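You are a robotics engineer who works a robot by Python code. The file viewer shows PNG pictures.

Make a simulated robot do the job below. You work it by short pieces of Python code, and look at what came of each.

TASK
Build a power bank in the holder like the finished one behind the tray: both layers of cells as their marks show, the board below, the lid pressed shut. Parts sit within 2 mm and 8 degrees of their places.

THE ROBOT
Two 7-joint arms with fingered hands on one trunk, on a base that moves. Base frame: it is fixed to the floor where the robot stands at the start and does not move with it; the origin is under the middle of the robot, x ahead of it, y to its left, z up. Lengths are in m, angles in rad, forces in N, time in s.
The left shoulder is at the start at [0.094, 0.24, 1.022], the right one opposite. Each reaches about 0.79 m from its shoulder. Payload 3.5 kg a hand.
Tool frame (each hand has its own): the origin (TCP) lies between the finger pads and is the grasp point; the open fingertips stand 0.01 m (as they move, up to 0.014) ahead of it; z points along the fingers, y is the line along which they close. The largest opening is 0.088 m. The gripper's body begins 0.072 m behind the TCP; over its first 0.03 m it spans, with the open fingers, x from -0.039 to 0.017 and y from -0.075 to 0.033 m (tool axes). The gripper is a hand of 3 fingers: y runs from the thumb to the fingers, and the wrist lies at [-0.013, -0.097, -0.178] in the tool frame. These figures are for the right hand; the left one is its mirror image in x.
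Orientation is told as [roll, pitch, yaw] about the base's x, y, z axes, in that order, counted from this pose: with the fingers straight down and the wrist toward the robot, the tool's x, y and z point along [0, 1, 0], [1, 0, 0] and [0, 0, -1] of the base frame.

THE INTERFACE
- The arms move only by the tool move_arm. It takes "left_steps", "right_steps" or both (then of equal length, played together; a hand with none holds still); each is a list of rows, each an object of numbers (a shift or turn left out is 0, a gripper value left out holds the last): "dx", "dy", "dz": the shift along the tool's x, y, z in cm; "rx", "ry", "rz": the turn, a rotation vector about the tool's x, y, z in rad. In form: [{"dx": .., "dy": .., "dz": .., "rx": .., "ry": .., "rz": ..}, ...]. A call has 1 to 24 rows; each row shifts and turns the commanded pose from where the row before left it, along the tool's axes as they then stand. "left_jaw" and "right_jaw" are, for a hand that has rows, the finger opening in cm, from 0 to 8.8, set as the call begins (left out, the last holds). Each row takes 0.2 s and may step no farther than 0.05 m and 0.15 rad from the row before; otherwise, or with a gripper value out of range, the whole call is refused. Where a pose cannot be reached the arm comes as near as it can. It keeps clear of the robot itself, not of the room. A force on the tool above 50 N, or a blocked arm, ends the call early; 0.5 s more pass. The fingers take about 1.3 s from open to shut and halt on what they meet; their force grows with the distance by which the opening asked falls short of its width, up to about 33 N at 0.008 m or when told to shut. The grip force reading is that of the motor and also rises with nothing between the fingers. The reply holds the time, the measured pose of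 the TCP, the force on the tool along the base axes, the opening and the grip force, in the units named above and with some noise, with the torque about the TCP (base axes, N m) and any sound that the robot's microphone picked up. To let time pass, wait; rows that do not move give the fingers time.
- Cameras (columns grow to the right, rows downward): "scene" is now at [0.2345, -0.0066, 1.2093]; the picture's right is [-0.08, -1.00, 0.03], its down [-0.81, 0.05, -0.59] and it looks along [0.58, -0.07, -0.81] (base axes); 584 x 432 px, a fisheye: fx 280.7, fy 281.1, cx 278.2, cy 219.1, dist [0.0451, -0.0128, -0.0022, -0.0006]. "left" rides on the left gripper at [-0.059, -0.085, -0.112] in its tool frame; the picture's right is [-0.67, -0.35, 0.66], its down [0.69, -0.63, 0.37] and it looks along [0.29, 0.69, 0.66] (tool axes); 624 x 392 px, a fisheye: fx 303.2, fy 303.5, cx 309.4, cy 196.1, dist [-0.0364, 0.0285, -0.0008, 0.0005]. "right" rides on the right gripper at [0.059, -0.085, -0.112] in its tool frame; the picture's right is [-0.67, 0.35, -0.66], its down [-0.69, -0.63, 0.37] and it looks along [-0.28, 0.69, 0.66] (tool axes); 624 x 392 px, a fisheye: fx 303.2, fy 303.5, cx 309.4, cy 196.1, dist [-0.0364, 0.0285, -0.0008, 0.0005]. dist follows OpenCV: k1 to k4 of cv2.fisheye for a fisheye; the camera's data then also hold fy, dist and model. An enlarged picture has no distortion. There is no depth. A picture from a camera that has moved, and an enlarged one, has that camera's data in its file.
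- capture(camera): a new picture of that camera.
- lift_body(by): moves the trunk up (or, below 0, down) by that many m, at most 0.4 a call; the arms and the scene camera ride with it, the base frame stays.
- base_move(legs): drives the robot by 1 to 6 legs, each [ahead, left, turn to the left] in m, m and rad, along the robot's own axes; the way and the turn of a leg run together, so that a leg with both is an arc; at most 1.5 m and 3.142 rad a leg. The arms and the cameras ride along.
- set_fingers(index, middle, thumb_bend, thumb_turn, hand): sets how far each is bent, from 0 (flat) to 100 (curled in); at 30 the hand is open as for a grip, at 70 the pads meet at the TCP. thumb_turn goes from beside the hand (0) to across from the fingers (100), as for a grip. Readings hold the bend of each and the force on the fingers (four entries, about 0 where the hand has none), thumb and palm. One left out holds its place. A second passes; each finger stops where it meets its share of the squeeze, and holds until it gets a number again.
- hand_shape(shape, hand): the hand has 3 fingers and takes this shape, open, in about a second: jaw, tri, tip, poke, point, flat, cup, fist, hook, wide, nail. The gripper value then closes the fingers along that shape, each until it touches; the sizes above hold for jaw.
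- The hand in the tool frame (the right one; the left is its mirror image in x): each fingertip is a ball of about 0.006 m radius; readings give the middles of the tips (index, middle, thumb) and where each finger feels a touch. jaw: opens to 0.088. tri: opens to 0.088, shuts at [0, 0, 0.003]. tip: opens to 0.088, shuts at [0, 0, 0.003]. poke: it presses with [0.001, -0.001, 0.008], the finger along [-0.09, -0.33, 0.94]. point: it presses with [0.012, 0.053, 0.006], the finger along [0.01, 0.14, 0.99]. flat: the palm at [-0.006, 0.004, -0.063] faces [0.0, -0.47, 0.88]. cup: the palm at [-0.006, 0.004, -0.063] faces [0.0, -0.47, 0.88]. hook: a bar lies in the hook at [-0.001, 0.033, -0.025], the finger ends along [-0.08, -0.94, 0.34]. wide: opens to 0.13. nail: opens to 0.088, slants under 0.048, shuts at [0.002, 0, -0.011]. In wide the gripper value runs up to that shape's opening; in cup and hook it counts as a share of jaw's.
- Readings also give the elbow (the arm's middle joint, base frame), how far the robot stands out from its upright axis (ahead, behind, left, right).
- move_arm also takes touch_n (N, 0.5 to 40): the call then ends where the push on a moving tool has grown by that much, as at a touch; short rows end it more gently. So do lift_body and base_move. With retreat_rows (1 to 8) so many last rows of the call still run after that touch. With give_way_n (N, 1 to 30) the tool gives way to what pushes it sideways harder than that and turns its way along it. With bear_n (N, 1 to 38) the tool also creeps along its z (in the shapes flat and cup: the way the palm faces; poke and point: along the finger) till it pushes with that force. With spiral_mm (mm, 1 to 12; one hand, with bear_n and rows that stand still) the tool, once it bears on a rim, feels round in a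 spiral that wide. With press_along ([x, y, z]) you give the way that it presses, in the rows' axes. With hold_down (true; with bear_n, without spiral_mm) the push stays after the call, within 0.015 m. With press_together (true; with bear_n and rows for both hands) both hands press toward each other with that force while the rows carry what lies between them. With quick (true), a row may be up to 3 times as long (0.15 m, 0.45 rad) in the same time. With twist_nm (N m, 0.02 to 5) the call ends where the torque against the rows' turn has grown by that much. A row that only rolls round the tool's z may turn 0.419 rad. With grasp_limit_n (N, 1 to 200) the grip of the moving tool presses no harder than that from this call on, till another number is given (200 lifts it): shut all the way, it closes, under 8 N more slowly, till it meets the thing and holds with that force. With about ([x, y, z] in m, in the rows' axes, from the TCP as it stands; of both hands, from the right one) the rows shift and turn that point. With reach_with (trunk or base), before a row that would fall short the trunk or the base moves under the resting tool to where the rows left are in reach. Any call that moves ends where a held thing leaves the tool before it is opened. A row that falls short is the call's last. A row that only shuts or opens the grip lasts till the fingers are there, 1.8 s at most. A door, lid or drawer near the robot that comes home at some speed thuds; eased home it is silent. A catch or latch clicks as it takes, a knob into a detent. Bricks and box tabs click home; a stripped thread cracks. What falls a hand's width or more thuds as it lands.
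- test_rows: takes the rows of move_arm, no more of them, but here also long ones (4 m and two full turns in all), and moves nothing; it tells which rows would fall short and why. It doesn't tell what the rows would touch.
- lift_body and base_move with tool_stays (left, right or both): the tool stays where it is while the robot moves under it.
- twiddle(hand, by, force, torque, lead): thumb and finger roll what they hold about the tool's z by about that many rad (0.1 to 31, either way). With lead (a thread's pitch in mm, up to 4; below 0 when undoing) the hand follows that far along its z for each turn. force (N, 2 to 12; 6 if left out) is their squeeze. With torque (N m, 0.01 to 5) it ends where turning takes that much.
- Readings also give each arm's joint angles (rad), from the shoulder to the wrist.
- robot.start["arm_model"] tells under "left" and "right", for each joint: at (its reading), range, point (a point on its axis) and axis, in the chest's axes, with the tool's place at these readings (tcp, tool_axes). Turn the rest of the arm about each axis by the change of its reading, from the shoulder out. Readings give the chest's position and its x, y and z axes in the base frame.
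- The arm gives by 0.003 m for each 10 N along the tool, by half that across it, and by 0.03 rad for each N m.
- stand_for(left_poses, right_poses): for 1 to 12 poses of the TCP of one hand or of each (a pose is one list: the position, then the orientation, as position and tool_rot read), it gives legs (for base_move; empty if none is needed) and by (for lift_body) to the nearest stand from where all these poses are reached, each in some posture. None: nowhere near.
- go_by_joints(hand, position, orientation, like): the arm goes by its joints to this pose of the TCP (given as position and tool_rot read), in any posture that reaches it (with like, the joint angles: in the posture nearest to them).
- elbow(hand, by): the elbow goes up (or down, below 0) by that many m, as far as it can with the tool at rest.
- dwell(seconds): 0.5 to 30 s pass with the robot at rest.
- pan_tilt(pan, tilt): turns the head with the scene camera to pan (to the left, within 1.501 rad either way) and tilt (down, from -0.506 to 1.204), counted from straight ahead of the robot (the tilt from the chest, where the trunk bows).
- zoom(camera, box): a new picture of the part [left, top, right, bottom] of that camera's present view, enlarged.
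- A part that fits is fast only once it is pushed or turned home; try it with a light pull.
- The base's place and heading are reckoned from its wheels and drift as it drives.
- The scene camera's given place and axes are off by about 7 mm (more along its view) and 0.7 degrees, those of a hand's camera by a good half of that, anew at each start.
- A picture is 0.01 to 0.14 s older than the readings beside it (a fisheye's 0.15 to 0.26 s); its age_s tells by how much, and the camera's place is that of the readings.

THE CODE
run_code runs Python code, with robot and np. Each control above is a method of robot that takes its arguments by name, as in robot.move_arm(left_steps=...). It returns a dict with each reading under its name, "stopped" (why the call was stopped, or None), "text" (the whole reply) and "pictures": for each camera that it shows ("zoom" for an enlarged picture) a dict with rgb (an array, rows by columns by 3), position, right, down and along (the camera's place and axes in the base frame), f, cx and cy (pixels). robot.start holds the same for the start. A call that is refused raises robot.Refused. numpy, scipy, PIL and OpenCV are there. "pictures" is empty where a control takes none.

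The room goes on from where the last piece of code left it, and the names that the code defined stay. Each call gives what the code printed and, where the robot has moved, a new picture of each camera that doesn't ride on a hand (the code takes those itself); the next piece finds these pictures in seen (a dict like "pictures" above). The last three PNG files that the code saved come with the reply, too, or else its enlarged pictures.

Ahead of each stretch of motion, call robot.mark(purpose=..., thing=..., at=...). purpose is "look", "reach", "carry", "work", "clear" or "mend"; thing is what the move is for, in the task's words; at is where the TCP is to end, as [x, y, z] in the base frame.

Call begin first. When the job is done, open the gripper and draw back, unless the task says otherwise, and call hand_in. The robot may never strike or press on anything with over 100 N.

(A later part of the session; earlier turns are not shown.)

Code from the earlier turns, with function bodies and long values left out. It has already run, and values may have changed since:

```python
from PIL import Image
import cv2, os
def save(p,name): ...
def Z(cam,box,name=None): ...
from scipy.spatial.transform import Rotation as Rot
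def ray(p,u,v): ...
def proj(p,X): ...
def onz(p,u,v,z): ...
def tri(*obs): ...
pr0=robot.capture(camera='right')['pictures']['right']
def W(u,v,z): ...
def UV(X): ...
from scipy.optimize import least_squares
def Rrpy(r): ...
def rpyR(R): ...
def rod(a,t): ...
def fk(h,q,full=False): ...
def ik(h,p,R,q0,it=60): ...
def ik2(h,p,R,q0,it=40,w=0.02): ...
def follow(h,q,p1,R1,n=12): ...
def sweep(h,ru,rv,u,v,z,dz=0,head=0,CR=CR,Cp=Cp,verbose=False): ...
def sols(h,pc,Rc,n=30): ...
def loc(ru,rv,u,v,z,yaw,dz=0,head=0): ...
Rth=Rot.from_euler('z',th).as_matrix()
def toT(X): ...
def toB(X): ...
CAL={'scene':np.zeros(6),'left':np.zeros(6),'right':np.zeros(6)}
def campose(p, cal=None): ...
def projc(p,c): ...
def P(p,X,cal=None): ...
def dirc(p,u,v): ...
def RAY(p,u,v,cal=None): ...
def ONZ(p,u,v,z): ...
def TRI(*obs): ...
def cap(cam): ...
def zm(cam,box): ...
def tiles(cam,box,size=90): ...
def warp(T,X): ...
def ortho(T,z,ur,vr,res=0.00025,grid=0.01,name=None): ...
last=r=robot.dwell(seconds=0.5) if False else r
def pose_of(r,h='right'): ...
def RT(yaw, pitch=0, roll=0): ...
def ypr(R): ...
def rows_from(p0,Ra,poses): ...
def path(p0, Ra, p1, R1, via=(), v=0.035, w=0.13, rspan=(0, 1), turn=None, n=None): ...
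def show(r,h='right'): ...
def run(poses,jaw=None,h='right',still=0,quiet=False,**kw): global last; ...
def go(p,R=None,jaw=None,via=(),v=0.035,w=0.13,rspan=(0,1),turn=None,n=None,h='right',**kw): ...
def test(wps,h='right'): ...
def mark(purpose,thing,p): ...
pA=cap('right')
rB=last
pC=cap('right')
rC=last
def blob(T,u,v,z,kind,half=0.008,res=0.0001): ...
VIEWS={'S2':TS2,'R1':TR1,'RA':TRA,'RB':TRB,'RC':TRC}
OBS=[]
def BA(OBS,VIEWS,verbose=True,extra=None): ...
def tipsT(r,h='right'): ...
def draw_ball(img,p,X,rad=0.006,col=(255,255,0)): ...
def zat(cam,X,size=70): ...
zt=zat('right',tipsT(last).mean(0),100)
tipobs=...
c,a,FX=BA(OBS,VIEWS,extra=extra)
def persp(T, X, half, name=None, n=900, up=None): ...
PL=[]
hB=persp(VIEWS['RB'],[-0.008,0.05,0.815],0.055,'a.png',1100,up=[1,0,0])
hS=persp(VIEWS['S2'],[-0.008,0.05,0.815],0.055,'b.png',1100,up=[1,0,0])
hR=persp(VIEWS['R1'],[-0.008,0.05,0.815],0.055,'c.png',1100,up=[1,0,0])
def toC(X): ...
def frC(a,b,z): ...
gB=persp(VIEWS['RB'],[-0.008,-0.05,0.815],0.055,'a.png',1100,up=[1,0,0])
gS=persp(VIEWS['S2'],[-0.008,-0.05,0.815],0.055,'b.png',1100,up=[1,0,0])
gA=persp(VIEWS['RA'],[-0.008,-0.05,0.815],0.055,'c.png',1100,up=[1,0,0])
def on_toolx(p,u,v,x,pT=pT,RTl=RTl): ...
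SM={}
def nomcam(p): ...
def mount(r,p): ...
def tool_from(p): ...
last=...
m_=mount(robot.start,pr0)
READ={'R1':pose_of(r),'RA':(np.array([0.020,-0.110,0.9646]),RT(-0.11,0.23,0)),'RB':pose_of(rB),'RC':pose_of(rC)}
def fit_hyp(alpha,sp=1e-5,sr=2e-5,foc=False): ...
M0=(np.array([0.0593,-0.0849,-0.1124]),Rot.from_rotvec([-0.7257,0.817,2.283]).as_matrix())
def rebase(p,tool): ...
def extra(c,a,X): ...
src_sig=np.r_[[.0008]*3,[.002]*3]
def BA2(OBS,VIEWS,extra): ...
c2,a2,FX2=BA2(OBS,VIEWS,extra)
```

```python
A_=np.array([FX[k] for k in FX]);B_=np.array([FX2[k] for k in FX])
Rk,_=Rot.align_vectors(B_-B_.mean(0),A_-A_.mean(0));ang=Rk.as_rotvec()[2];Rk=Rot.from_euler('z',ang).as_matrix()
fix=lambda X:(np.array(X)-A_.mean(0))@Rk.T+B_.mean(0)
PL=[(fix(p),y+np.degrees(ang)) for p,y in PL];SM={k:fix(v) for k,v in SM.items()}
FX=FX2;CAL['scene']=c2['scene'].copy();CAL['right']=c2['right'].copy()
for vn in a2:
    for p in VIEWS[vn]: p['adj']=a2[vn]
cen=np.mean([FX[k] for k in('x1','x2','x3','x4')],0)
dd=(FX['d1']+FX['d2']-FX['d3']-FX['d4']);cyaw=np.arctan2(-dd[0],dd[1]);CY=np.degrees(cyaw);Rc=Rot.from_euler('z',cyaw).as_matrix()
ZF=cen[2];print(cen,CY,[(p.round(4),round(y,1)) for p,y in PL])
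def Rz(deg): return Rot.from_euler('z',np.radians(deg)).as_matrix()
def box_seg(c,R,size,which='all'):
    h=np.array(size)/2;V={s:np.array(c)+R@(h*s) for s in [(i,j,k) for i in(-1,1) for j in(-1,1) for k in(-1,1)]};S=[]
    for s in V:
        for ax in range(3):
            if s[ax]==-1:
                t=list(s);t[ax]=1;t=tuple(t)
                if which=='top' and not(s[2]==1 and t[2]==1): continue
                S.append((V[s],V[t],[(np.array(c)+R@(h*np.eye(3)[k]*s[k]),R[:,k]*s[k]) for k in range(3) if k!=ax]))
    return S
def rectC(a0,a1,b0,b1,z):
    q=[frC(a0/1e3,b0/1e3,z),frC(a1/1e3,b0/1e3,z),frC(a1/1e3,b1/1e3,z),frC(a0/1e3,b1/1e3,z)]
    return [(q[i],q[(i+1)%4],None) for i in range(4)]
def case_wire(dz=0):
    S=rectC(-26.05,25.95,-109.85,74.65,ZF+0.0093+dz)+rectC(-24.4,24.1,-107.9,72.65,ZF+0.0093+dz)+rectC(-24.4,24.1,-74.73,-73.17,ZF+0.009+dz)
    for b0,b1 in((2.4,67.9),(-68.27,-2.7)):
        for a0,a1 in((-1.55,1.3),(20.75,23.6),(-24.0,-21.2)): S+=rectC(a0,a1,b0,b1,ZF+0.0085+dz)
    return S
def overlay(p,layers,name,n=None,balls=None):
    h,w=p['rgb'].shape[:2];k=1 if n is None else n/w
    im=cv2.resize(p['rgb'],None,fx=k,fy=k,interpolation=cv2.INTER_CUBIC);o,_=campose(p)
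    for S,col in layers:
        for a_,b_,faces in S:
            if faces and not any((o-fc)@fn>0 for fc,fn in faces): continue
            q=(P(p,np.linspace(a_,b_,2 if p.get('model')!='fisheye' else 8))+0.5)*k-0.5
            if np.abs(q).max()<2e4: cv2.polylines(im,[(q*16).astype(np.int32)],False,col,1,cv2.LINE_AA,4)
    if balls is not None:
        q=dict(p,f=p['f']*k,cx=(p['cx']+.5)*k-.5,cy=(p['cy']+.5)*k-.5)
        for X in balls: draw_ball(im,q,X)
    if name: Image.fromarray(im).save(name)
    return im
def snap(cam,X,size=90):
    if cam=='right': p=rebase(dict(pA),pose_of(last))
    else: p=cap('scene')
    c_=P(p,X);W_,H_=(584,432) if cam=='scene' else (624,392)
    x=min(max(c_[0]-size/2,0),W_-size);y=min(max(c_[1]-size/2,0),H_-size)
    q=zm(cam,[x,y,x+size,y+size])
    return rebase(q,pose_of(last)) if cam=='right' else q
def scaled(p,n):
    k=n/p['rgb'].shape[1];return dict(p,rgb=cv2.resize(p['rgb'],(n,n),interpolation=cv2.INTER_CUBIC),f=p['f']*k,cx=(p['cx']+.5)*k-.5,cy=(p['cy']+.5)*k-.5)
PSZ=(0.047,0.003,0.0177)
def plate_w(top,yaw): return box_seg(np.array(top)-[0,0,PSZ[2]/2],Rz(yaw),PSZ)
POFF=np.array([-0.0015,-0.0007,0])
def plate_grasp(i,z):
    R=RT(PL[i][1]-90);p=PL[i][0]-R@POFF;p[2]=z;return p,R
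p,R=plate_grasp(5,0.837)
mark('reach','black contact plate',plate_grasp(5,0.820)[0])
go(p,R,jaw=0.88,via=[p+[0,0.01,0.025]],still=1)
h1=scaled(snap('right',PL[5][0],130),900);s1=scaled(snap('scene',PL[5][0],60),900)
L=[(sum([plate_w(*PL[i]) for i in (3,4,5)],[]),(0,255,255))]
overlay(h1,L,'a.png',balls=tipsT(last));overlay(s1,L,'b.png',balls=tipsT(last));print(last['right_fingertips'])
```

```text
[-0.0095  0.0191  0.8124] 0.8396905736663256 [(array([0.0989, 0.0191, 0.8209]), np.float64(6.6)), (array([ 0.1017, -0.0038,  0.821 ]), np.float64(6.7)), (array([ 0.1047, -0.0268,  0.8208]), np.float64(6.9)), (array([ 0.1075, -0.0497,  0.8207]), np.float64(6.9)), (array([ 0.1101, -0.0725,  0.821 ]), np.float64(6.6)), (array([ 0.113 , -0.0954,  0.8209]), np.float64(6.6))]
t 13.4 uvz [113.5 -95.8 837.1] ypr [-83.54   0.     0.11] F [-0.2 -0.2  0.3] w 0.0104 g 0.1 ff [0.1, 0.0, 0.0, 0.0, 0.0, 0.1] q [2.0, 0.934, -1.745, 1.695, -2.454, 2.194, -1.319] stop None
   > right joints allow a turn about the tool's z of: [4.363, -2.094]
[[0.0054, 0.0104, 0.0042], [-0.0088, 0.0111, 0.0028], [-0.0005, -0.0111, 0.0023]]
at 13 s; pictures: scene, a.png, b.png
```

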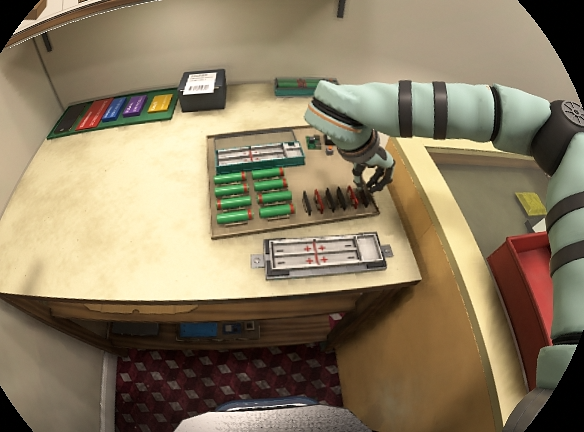

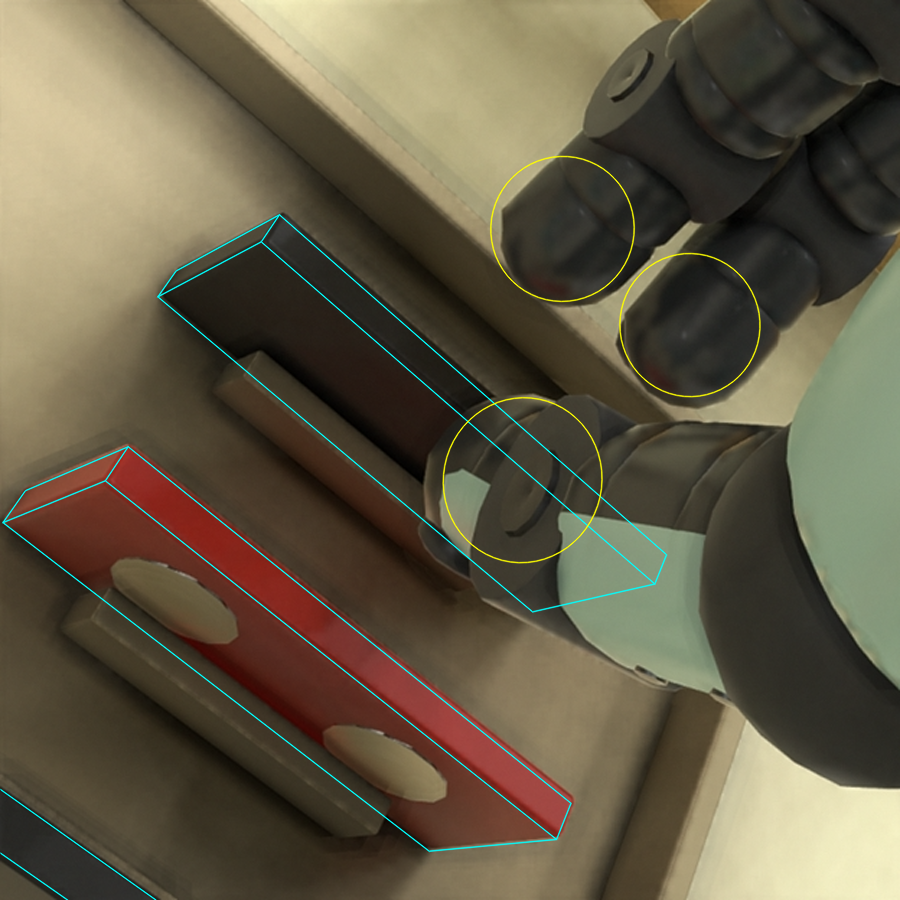

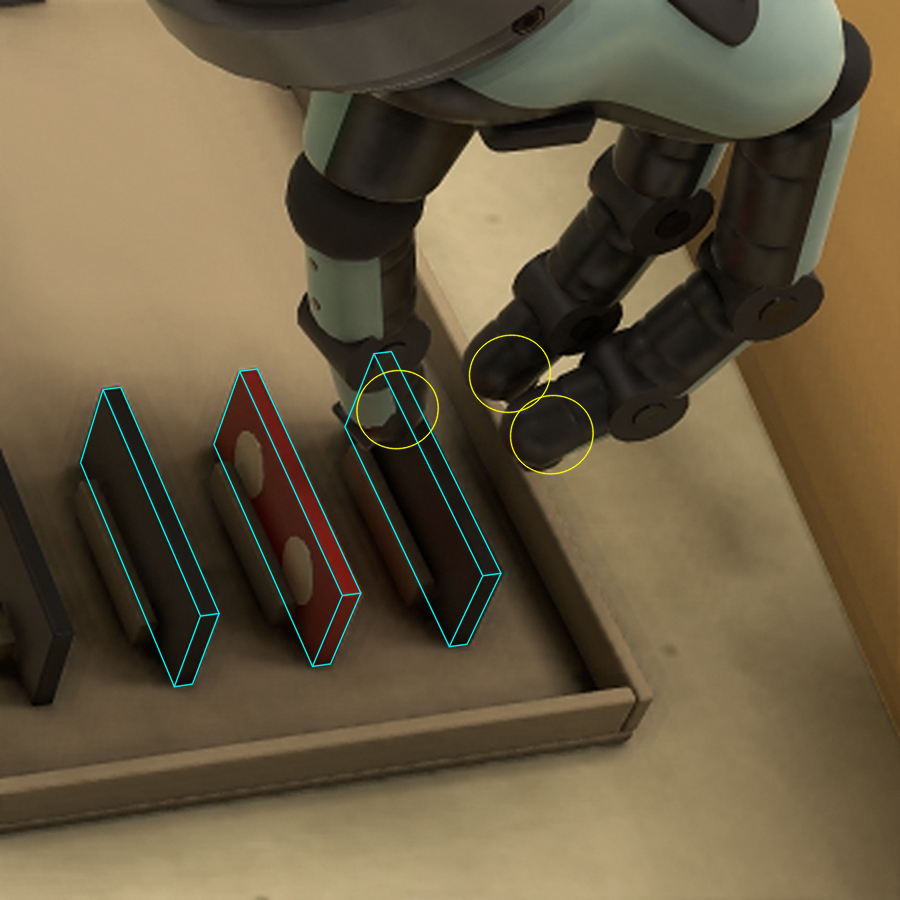

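```python
p,R=plate_grasp(5,0.820)
go(p,R,v=0.007,touch_n=3)
print(last['right_fingertips'])
if not last['stopped']:
    last=robot.move_arm(right_steps=[dict(dx=0.)],right_jaw=0,grasp_limit_n=10);show(last);print(last['right_fingertips'])
h1=scaled(snap('right',PL[5][0],130),900);s1=scaled(snap('scene',PL[5][0],60),900)
overlay(h1,L,'a.png',balls=tipsT(last));overlay(s1,L,'b.png',balls=tipsT(last))
```

```text
t 14.7 uvz [113.3 -97.  819.8] ypr [-83.54   0.     0.11] F [0.7 0.3 0.9] w 0.0104 g 0.1 ff [0.0, 0.0, 0.1, 0.0, 0.1, 0.0] q [1.963, 0.92, -1.747, 1.684, -2.464, 2.166, -1.292] stop None
   > right joints allow a turn about the tool's z of: [4.363, -2.094]
[[0.0054, 0.0104, 0.0042], [-0.0088, 0.0111, 0.0028], [-0.0005, -0.0111, 0.0023]]
t 15.6 uvz [113.3 -96.8 819.8] ypr [-83.54   0.     0.11] F [0.3 0.3 0. ] w 0.0002 g 10.9 ff [5.4, 2.2, 0.0, 0.0, 7.8, 0.1] q [1.963, 0.92, -1.747, 1.684, -2.464, 2.168, -1.292] stop None
   > left_mean force: [0.05, 0.07, -0.04]
   > right_mean force: [-0.19, 0.32, 0.3]
   > right_touch: [[0.0053, 0.0009, 0.004], [-0.01, 0.0022, 0.0032], [-0.0003, -0.0024, 0.0026]]
   > right joints allow a turn about the tool's z of: [4.363, -2.094]
[[0.0051, 0.0052, 0.0047], [-0.0089, 0.0059, 0.0037], [-0.0006, -0.006, 0.0029]]
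at 16 s; pictures: scene, a.png, b.png
```

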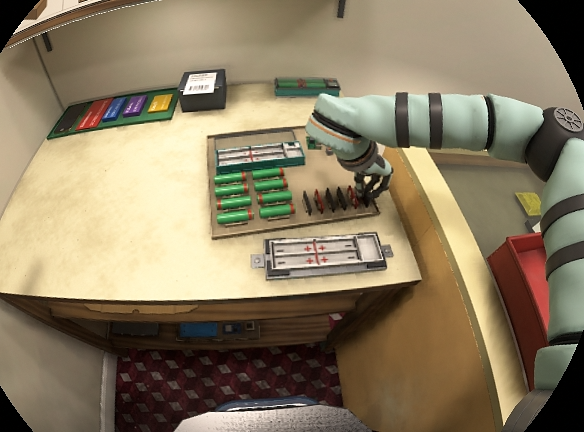

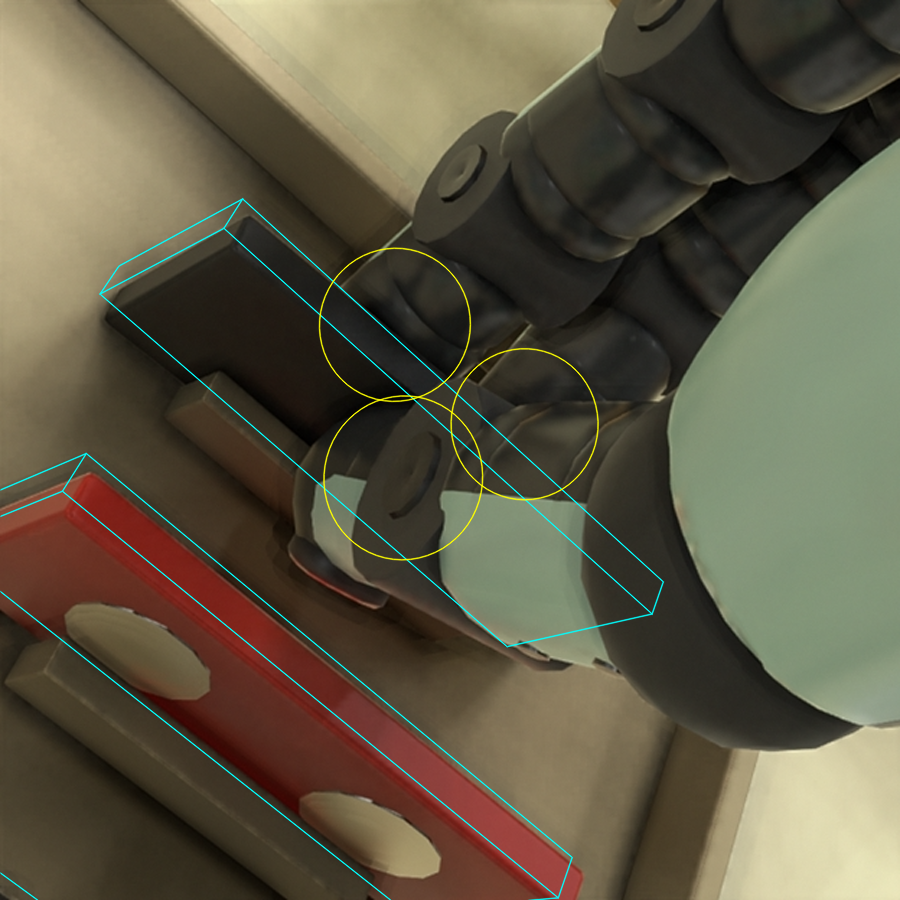

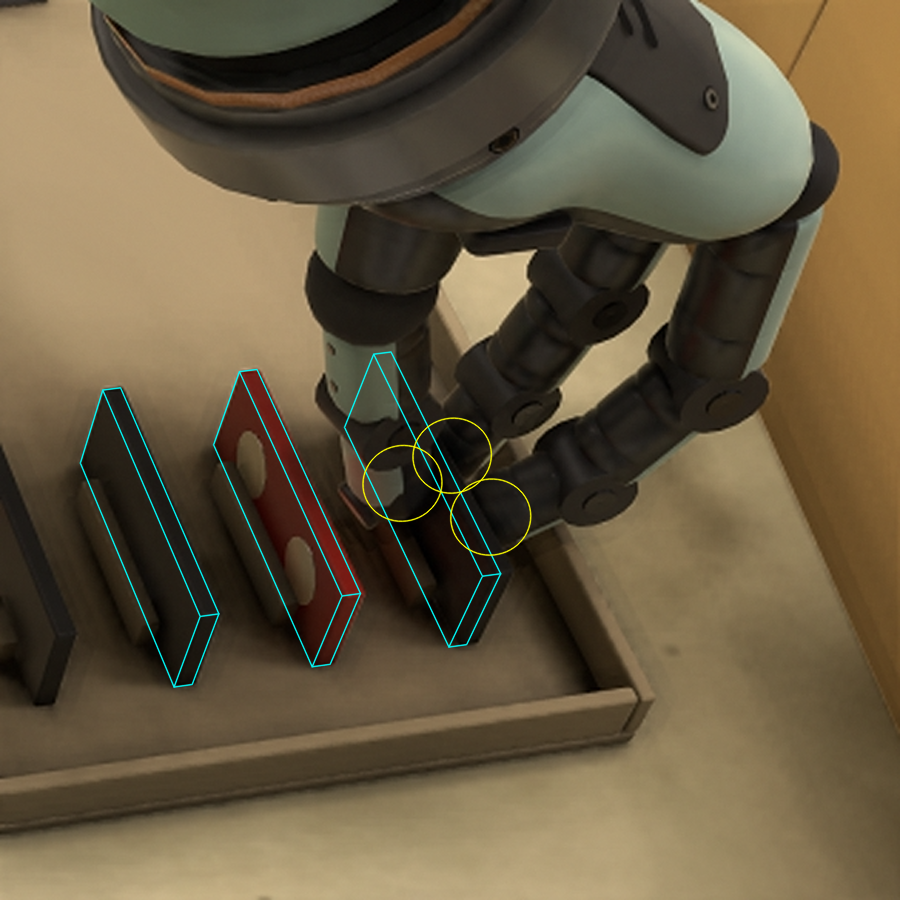

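```python
def hop_poses(p1,R1,up=0.012,down=0.012,rise=0.035,turn=None,v=0.035,w=0.13,rspan=(0.1,0.9),start=None):
    p0,Ra=pose_of(last) if start is None else start;p1=np.array(p1,float);Z=np.array([0,0,1.]);out=[]
    a=p0+up*Z;b=p1+down*Z
    if up>0:
        k=max(1,int(np.ceil(up/0.0101)));out+=[(p0+up*Z*((i+1)/k)**1.3,Ra) for i in range(k)]
    top=max(a[2],b[2])+rise
    out+=path(a,Ra,b,R1,via=[[a[0],a[1],top],[b[0],b[1],top]],v=v,w=w,rspan=rspan,turn=turn)
    if down>0:
        k=max(1,int(np.ceil(down/0.0081)));out+=[(b-down*Z*(1-(1-(i+1)/k)**1.3),R1) for i in range(k)]
    return out
INH=np.array([-0.0015,-0.0004,-0.0011])   # plate's top centre in the tool frame
SLOT={'L':0.0703,'M':-0.00015,'R':-0.0707}
def slot_pose(s,zbot,yaw=-90,inh=INH):
    R=RT(CY+yaw);return frC(-0.00015,SLOT[s],zbot+PSZ[2])-R@inh,R
p,R=slot_pose('L',ZF+0.0093+0.003)
mark('carry','black contact plate',slot_pose('L',ZF+0.001)[0])
run(hop_poses(p,R),still=1)
print(p,last['right_fingertips'])
def held_plate(inh=INH,Rin=np.eye(3)):
    pt,Rt=pose_of(last);Rp=Rt@Rin@np.diag([1,-1,-1.]);return box_seg(pt+Rt@inh-Rp[:,2]*PSZ[2]/2,Rp,PSZ)
def look(X,layers,hs=150,ss=56,n=1000):
    global h1,s1
    h1=scaled(snap('right',X,hs),n);s1=scaled(snap('scene',X,ss),n)
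    overlay(h1,layers,'a.png');overlay(s1,layers,'b.png')
look(frC(0,SLOT['L'],0.826),[(case_wire(),(0,160,255)),(held_plate(),(255,255,0))])
```

```text
t 18.6 uvz [ -7.3  88.  841.3] ypr [-88.98  -0.11  -0.29] F [-0.2 -0.6 -0.1] w 0.0002 g 9.9 ff [6.8, 3.0, 0.0, 0.0, 9.8, 0.0] q [2.066, 0.466, -1.602, 1.709, -2.295, 2.452, -0.906] stop None
   > right_touch: [[0.0037, 0.0006, 0.0038], [-0.0101, 0.0015, 0.0038], [0.001, -0.0029, 0.0027]]
   > right joints allow a turn about the tool's z of: [3.84, -2.793]
[-0.0092  0.089   0.8413] [[0.005, 0.0037, 0.0041], [-0.0105, 0.0047, 0.0029], [-0.0003, -0.0066, 0.0031]]
at 19 s; pictures: scene, a.png, b.png
```

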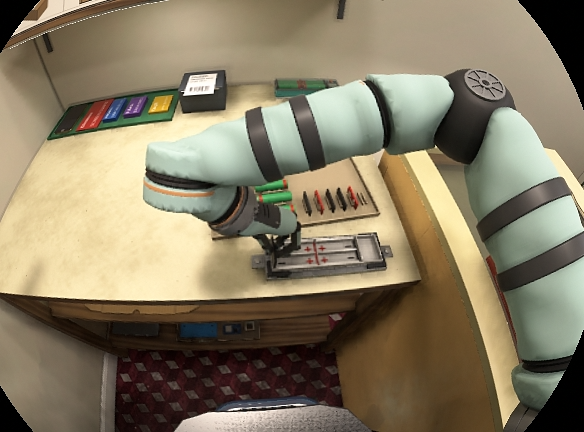

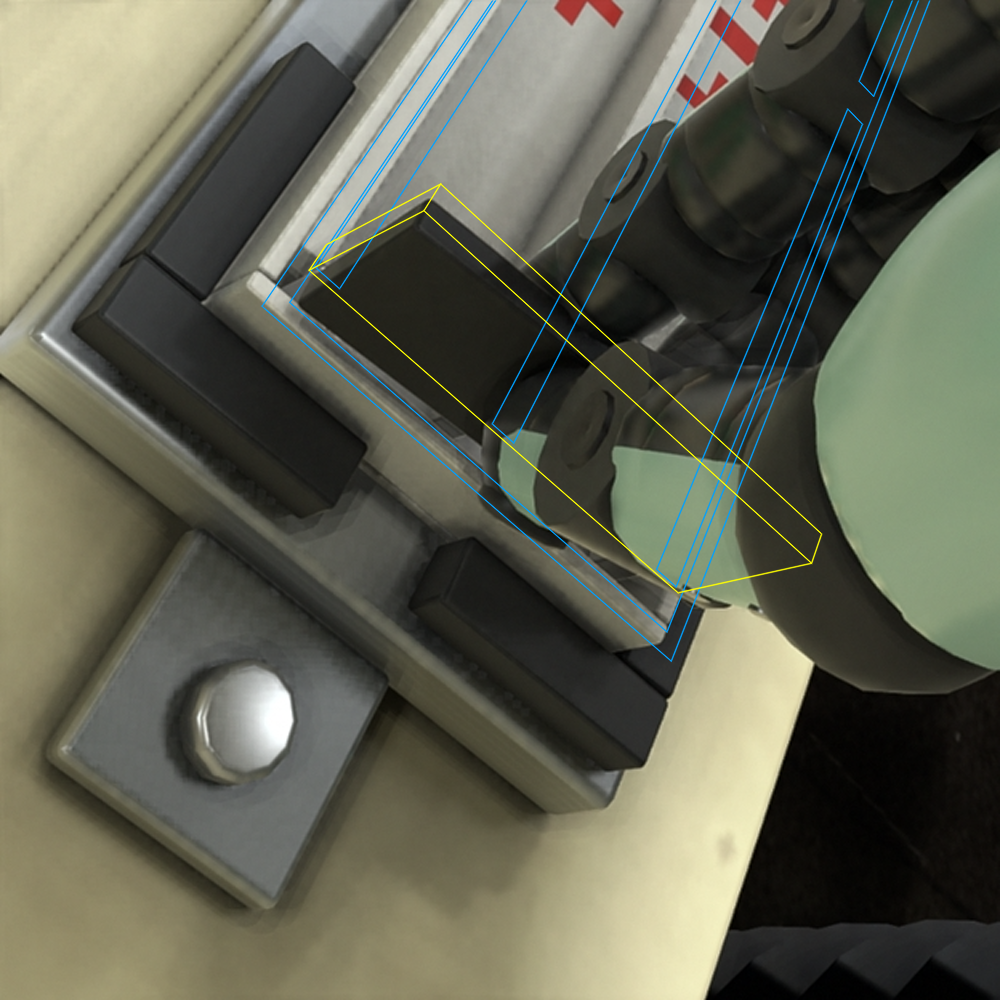

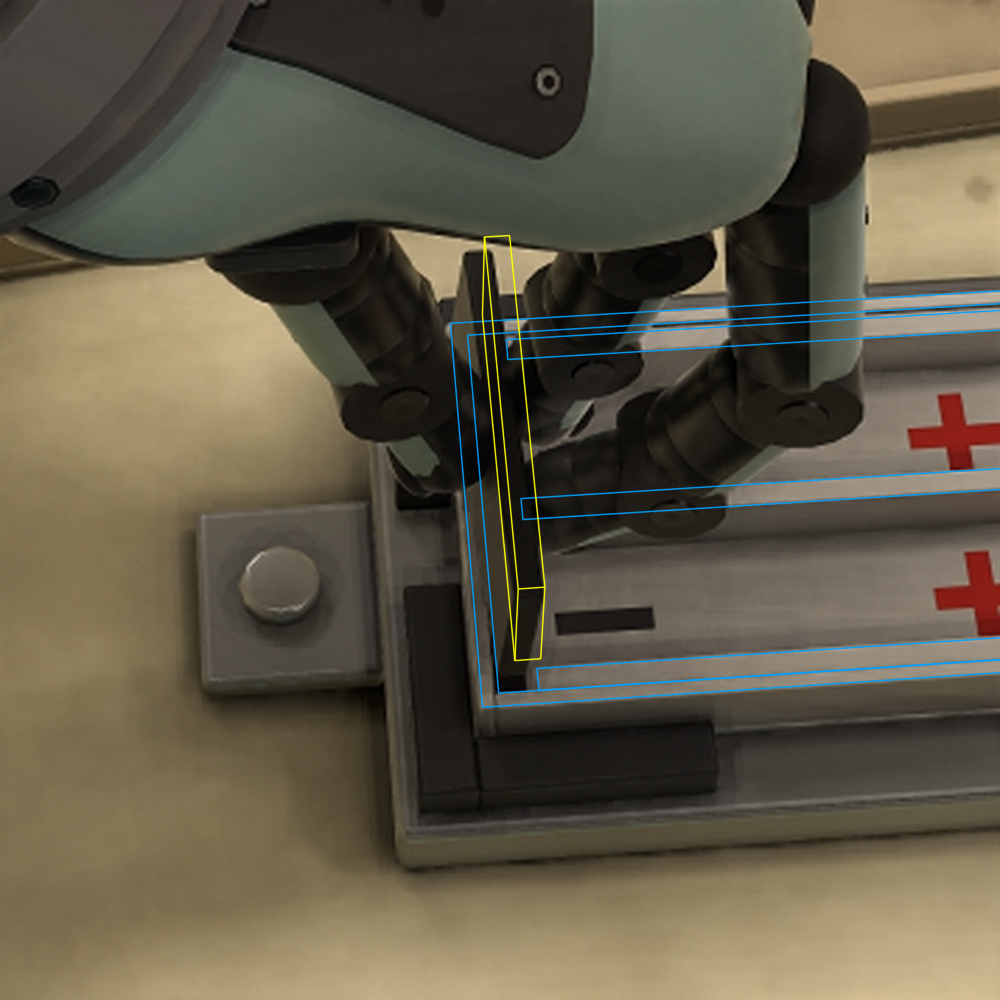

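```python
def bright(p,g=0.5):
    return dict(p,rgb=(255*(p['rgb']/255.)**g).astype(np.uint8))
def crop(p,x0,y0,x1,y1,k):
    im=cv2.resize(p['rgb'][y0:y1,x0:x1],None,fx=k,fy=k,interpolation=cv2.INTER_CUBIC)
    return dict(p,rgb=im,f=p['f']*k,cx=(p['cx']-x0+.5)*k-.5,cy=(p['cy']-y0+.5)*k-.5)
hb=bright(h1);save(hb,'a.png')
sb=bright(crop(s1,350,220,700,740,2));save(sb,'b.png')
```

```text
at 19 s; pictures: a.png, b.png
```

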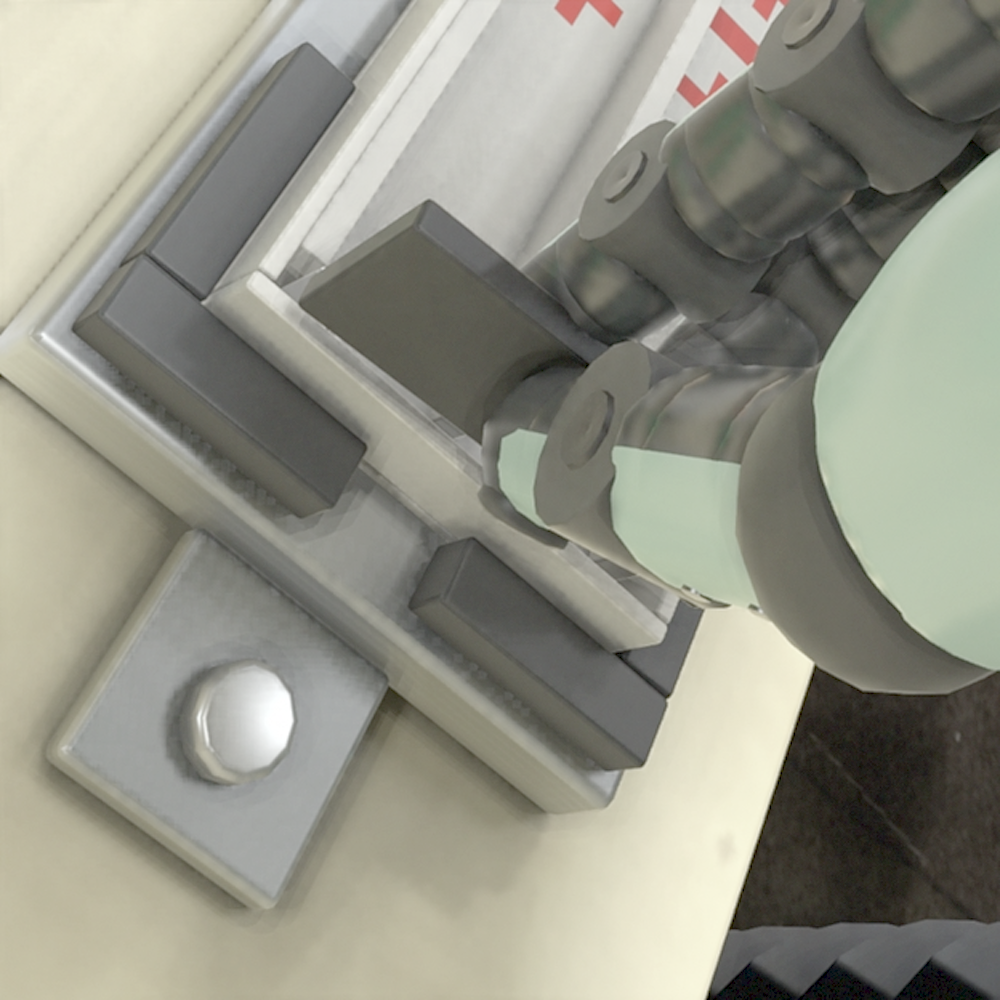

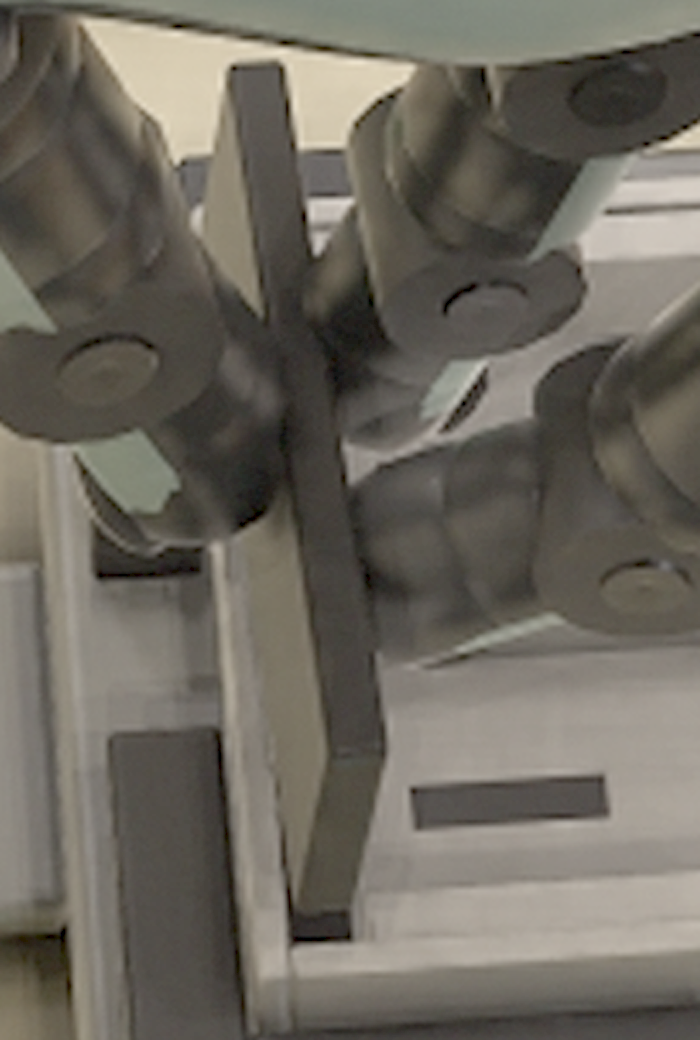

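```python
cen_old=A_[[list(FX).index(k) for k in('x1','x2','x3','x4')]].mean(0)
def triC(*ob):
    X,e=TRI(*ob);return (toC(fix(X))*1e3).round(2),e
print('FL outer',triC((hB,4,231),(hS,39,238),(hR,46,193)))
print('FL end outer',triC((hB,22,501),(hS,30,465),(hR,40,452)))
print('FL end inner',triC((hS,97,466),(hR,106,455)))
print('NL end outer',triC((hB,33,634),(hS,26,587),(hR,38,584)))
print('NL outer',triC((hB,50,882),(hS,17,834),(hR,35,860)))
print('FL long outer',triC((hB,370,219),(hS,381,257),(hR,385,226)))
print('NL long outer',triC((hB,391,873),(hS,381,847),(hR,389,868)))
print('NL long inner',triC((hS,381,789),(hR,389,807)))
print('FR outer',triC((gB,947,180),(gS,960,323),(gA,1009,209)))
print('FR end outer',triC((gB,943,431),(gS,971,543),(gA,1018,461)))
print('NR end outer',triC((gB,940,552),(gS,980,663),(gA,1027,594)))
print('NR outer',triC((gS,996,897),(gA,1039,861)))
print('FR long outer',triC((gB,661,193),(gS,660,269),(gA,667,215)))
print('NR long outer',triC((gS,680,866),(gA,684,871)))
print('tabR far',triC((gB,1054,352),(gS,1100,587)))
```

```text
FL outer (array([ 33.38,  81.95, 815.29]), [0.06, 0.18, 0.15])
FL end outer (array([  6.85,  82.04, 815.26]), [0.14, 0.15, 0.28])
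FL end inner (array([  6.46,  75.63, 816.64]), [0.12, 0.12])
NL end outer (array([ -6.64,  81.95, 815.3 ]), [0.04, 0.04, 0.07])
NL outer (array([-33.24,  81.9 , 815.3 ]), [0.31, 0.16, 0.41])
FL long outer (array([ 33.79,  46.98, 814.88]), [0.1, 0.18, 0.18])
NL long outer (array([-32.85,  47.16, 815.79]), [0.09, 0.07, 0.15])
NL long inner (array([-26.63,  47.12, 815.47]), [0.02, 0.02])
FR outer (array([  33.65, -117.4 ,  815.44]), [0.07, 0.11, 0.11])
FR end outer (array([   7.03, -116.79,  816.3 ]), [0.02, 0.14, 0.13])
NR end outer (array([  -6.41, -117.14,  815.78]), [0.06, 0.08, 0.08])
NR outer (array([ -32.91, -116.69,  817.17]), [0.12, 0.12])
FR long outer (array([ 33.66, -82.63, 815.43]), [0.16, 0.11, 0.18])
NR long outer (array([-33.45, -82.58, 815.82]), [0.26, 0.26])
tabR far (array([  12.13, -140.06,  803.59]), [1.22, 1.22])
at 19 s; pictures: none, as the robot has not moved
```

```python
LM={}
for n1,a_o,a_i,a_b,a_bi,a_e in(('F',25.95,24.1,33.15,26.55,6.6),('N',-26.05,-24.4,-33.3,-26.7,-6.8)):
    for n2,b_o,b_i,b_b,b_bi,b_l in(('L',74.65,72.65,82.05,75.45,47.15),('R',-109.85,-107.9,-117.2,-110.6,-82.5)):
        k=n1+n2;LM['o'+k]=(a_o,b_o,9.3);LM['i'+k]=(a_i,b_i,9.3);LM['b'+k]=(a_b,b_b,3);LM['b'+k+'e']=(a_e,b_b,3);LM['b'+k+'ei']=(a_e,b_bi,3);LM['b'+k+'l']=(a_b,b_l,3);LM['b'+k+'li']=(a_bi,b_l,3)
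for k in('x1','x2','x3','x4','d1','d2','d3','d4'): q=toC(FX[k])*1e3;LM[k]=(q[0],q[1],0)
def lm(k):
    if isinstance(k,str):
        if k in LM: k=LM[k]
        else: return FX[k]
    if isinstance(k,np.ndarray): return k
    return frC(k[0]/1e3,k[1]/1e3,ZF+k[2]/1e3)
def blocks_wire():
    S=[]
    for s,(ab,ai,ae) in((1,(33.15,26.55,6.6)),(-1,(-33.3,-26.7,-6.8))):
        for bb,bi,bl in((82.05,75.45,47.15),(-117.2,-110.6,-82.5)):
            S+=rectC(ae,ab,bi,bb,ZF+0.003)+rectC(ai,ab,bl,bi,ZF+0.003)
    return S
def solve(views,obj=None,prior=(0.002,0.1),px=2.0,verbose=True):
    # views: list of (picture, [(landmark,(u,v))], [(point in the part's frame,(u,v))]); obj: first guess (origin,R) of the part
    n=len(views)
    for p,_,_ in views: p.pop('adj',None)
    def res(x):
        out=[]
        if obj is not None: po=obj[0]+x[-6:-3];Ro=Rot.from_rotvec(x[-3:]).as_matrix()@obj[1];out.append(x[-6:]/np.r_[[prior[0]]*3,np.ones(3)*prior[1]])
        for i,(p,L_,O_) in enumerate(views):
            a=x[6*i:6*i+6];o,R=campose(p);dR=Rot.from_rotvec(a[3:]).as_matrix()
            piv=p['tool'][0] if 'tool' in p else o
            o=piv+dR@(o-piv)+a[:3];R=dR@R
            out.append(a/(np.r_[[.0012]*3,[.004]*3] if 'tool' in p else np.r_[[.0005]*3,[.0008]*3]))
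            for k,uv in L_: out.append((projc(p,(lm(k)-o)@R)-uv)/px)
            for k,uv in O_:
                if len(k)==2 and not np.isscalar(k[0]):   # a point on an edge
                    q=projc(p,(np.array(k)/1e3@Ro.T+po-o)@R);t=q[1]-q[0];t/=np.linalg.norm(t);out.append([(t[0]*(uv[1]-q[0][1])-t[1]*(uv[0]-q[0][0]))/px,0])
                else: out.append((projc(p,(po+Ro@(np.array(k)/1e3)-o)@R)-uv)/px)
        return np.concatenate(out)
    s=least_squares(res,np.zeros(6*n+(6 if obj is not None else 0)),x_scale=0.001,loss='soft_l1',f_scale=2);x=s.x;r_=res(x);j=6 if obj is not None else 0
    for i,(p,L_,O_) in enumerate(views):
        a=x[6*i:6*i+6];o,R=campose(p);dR=Rot.from_rotvec(a[3:]).as_matrix();piv=p['tool'][0] if 'tool' in p else o
        p['adj']=np.r_[piv+dR@(o-piv)+a[:3]-o,a[3:]]
        if 'tool' in p: p['true']=(piv+a[:3],dR@p['tool'][1])
        j+=6;m=2*(len(L_)+len(O_))
        if verbose: print(p['cam'],'adj',(a*1e3).round(2),'px',(np.linalg.norm(r_[j:j+m].reshape(-1,2),axis=1)*px).round(1))
        j+=m
    if obj is not None:
        po=obj[0]+x[-6:-3];Ro=Rot.from_rotvec(x[-3:]).as_matrix()@obj[1]
        sd=np.sqrt(np.diag(np.linalg.inv(s.jac.T@s.jac)))[-6:]
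        if verbose: print('part (case frame)',(toC(po)*1e3).round(2),'rpy',np.degrees(Rot.from_matrix(Rc.T@Ro).as_euler('xyz')).round(2),'sd',(sd[:3]*1e3).round(2),np.degrees(sd[3:]).round(2))
        return po,Ro
PX,PY,PZ=23.4,1.4,8.8
def plate_guess(inh=INH):
    pt,Rt=pose_of(last);Rp=Rt@np.diag([1,-1,-1.]);return pt+Rt@inh-Rp[:,2]*PSZ[2]/2,Rp
po,Ro=solve([(hb,[('bFL',(97,313)),('bFLe',(332,505)),('bFLei',(366,444)),('bNLe',(443,597)),('bNLei',(471,539)),('bNL',(642,766)),('bFLl',(306,43)),('bFLli',(355,87)),('oFL',(248,281)),('oNL',(662,641))],
   [((PX,PY,PZ),(415,227)),((PX,-PY,PZ),(429,199)),((PX,PY,-PZ),(299,302)),(((PX,PY,-PZ),(-PX,PY,-PZ)),(470,436)),(((PX,-PY,PZ),(-PX,-PY,PZ)),(600,338))]),
  (sb,[('d2',(510.5,802)),('bNLe',(111,737)),('bNLei',(218,730))],
   [((PX,PY,PZ),(229,66)),((PX,-PY,PZ),(281,62)),((-PX,PY,PZ),(331,756)),((-PX,-PY,PZ),(384,753)),((-PX,PY,-PZ),(298,912)),((-PX,-PY,-PZ),(352,909))])],plate_guess())
def inhand(p,po,Ro):
    pt,Rt=p['true'];return Rt.T@(po-pt),Rt.T@Ro
IH=inhand(hb,po,Ro);print('in hand',IH[0]*1e3,np.degrees(Rot.from_matrix(IH[1]@np.diag([1,-1,-1.])).as_euler('xyz')))
print('true tool',hb['true'][0]*1e3,ypr(hb['true'][1]))
```

```text
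right adj [-2.4   0.3  -0.7   0.24 -1.28 -1.99] px [2.1 2.7 2.3 3.1 3.5 1.2 1.8 1.5 2.8 1.5 2.6 0.3 1.1 2.3 0.7]
scene adj [ 0.3  -0.11 -0.49 -0.24 -0.09  0.09] px [2.3 1.6 4.4 1.6 5.1 1.8 1.8 2.6 3.8]
part (case frame) [ -0.69  71.37 834.4 ] rpy [5.   2.21 2.73] sd [0.11 0.1  0.18] [0.39 0.26 0.16]
in hand [-1.4579 -2.2057  6.1962] [ 5.0942 -1.9932 -2.6645]
true tool [ -9.6949  88.2826 840.5957] [-89.0943  -0.1019  -0.213 ]
at 19 s; pictures: none, as the robot has not moved
```

```python
def rel(true_now,targets,jaw=None,n=None,v=0.006,w=0.05,still=0,quiet=False,**kw):
    # move by the difference between the seen pose and the wanted one
    global last,EST
    poses=[];p0,Ra=true_now
    for p1,R1 in targets:
        poses+=path(p0,Ra,np.array(p1),R1,v=v,w=w,n=n);p0,Ra=np.array(p1),R1
    a=dict(right_steps=rows_from(*true_now,poses)+[dict(dx=0.)]*still,**kw)
    if jaw is not None:a['right_jaw']=jaw
    before=pose_of(last);last=robot.move_arm(**a)
    if not quiet: show(last)
    EST=(p0,Ra)
    if last['stopped']:
        now=pose_of(last);EST=(true_now[0]+now[0]-before[0],now[1]@before[1].T@true_now[1])
    return last
def tool_for(IH,po,Ro):
    Rt=Ro@IH[1].T;return np.array(po)-Rt@IH[0],Rt
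def part_w(po,Ro,size=PSZ): return box_seg(po,Ro,size)
def plate_at(s,zbot,flip=False): return frC(-0.00015,SLOT[s],zbot+PSZ[2]/2),Rc@(Rz(180) if flip else np.eye(3))
def look2(X,layers,hs=150,ss=50,g=0.55):
    # pictures drawn as if the tool were where it is believed to be (EST)
    global h1,s1
    h1=bright(scaled(snap('right',X,hs),1000),g);rebase(h1,EST);s1=bright(scaled(snap('scene',X,ss),1000),g)
    overlay(h1,layers,'a.png');overlay(s1,layers,'b.png')
tg=plate_at('L',ZF+0.0093+0.001)
rel(hb['true'],[tool_for(IH,*tg)],n=3,still=1)
print(EST[0]*1e3,ypr(EST[1]))
look2(frC(0,SLOT['L'],0.826),[(case_wire()+blocks_wire(),(0,160,255)),(part_w(*tg),(255,255,0))])
```

```text
t 19.5 uvz [ -8.3  89.  838.7] ypr [-91.9   -5.04   2.52] F [-0.4  0.1  0.5] w 0.0002 g 10.3 ff [6.8, 3.0, 0.0, 0.0, 9.7, 0.0] q [2.119, 0.403, -1.681, 1.667, -2.264, 2.468, -0.855] stop None
   > right_touch: [[0.0039, 0.0013, 0.0038], [-0.0101, 0.0009, 0.0027], [0.0005, -0.0026, 0.0033]]
   > right joints allow a turn about the tool's z of: [3.665, -2.793]
[ -9.4952  87.7033 838.0129] [-91.8334  -4.996    2.2284]
at 20 s; pictures: scene, a.png, b.png
```

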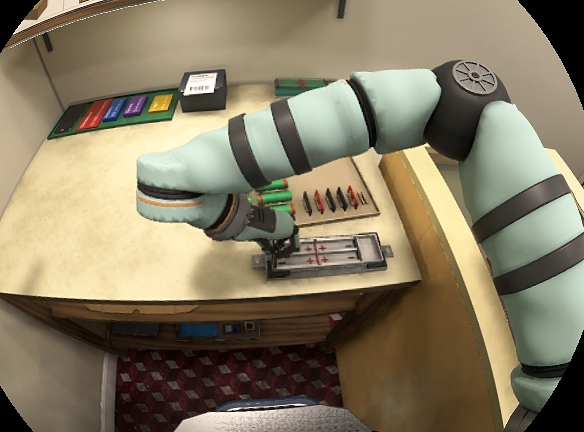

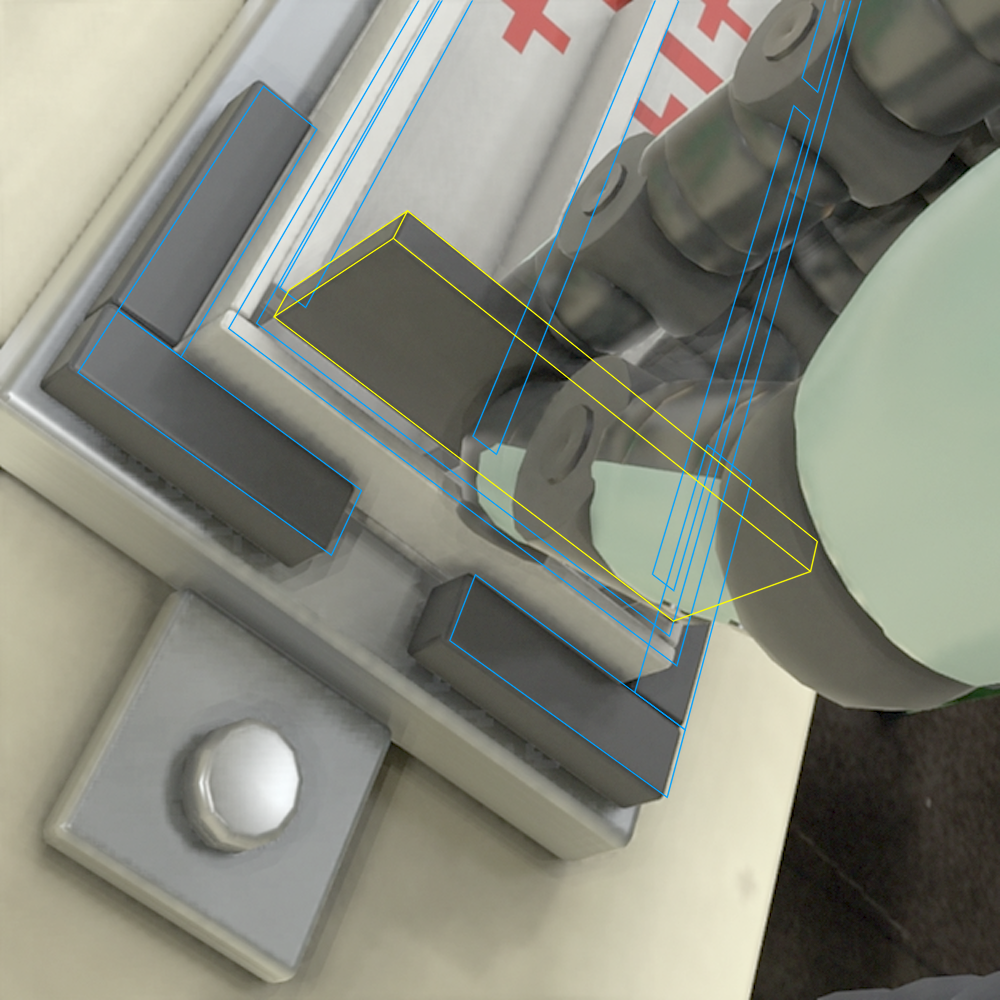

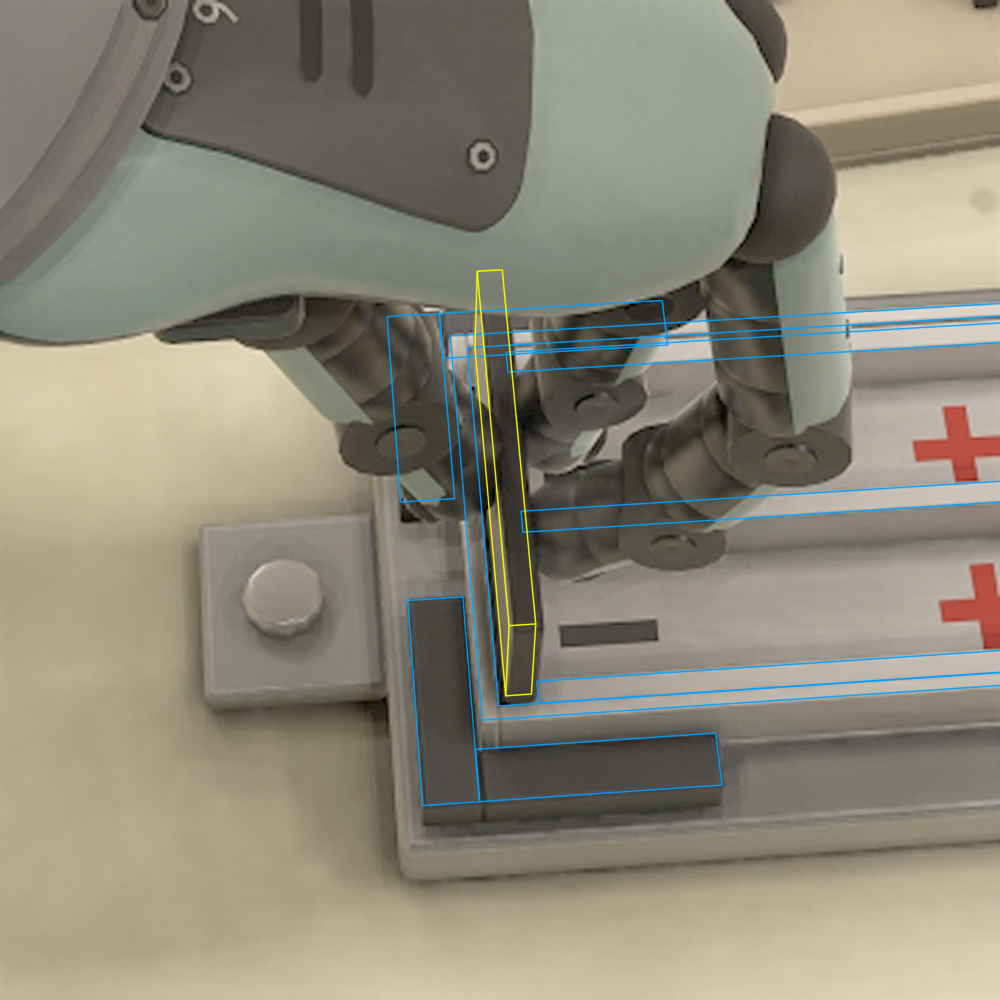

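```python
def shift(T,da,db,dz=0): return T[0]+Rc@np.array([da,db,dz])/1e3,T[1]
now=shift(EST,-0.5,-0.45)
rel(now,[tool_for(IH,*plate_at('L',ZF+0.0098)),tool_for(IH,*plate_at('L',ZF+0.003))],v=0.003,touch_n=2.5)
tg=(EST[0]+EST[1]@IH[0],EST[1]@IH[1]);print(toC(tg[0])*1e3)
look2(frC(0,SLOT['L'],0.822),[(case_wire()+blocks_wire(),(0,160,255)),(part_w(*tg),(255,255,0))])
```

```text
t 20.9 uvz [ -8.3  88.8 838.1] ypr [-91.85  -5.04   2.41] F [-0.1  0.7  0. ] w 0.0002 g 10.0 ff [6.8, 3.2, 0.0, 0.0, 10.0, 0.1] q [2.117, 0.403, -1.681, 1.667, -2.262, 2.466, -0.852] stop stopped in row 5 (right hand): the force on the tool changed by as much as was asked; the commanded pose now lies on the row's line, as far along as the tool got
   > right_touch: [[0.003, 0.0018, 0.0037], [-0.0099, 0.0004, 0.0034], [-0.0003, -0.0031, 0.0032]]
   > right joints allow a turn about the tool's z of: [3.665, -2.793]
   > stopped in row 5 (right hand): the force on the tool changed by as much as was asked; the commanded pose now lies on the row's line, as far along as the tool got
[ -0.6978  69.6286 830.9988]
at 21 s; pictures: scene, a.png, b.png
```

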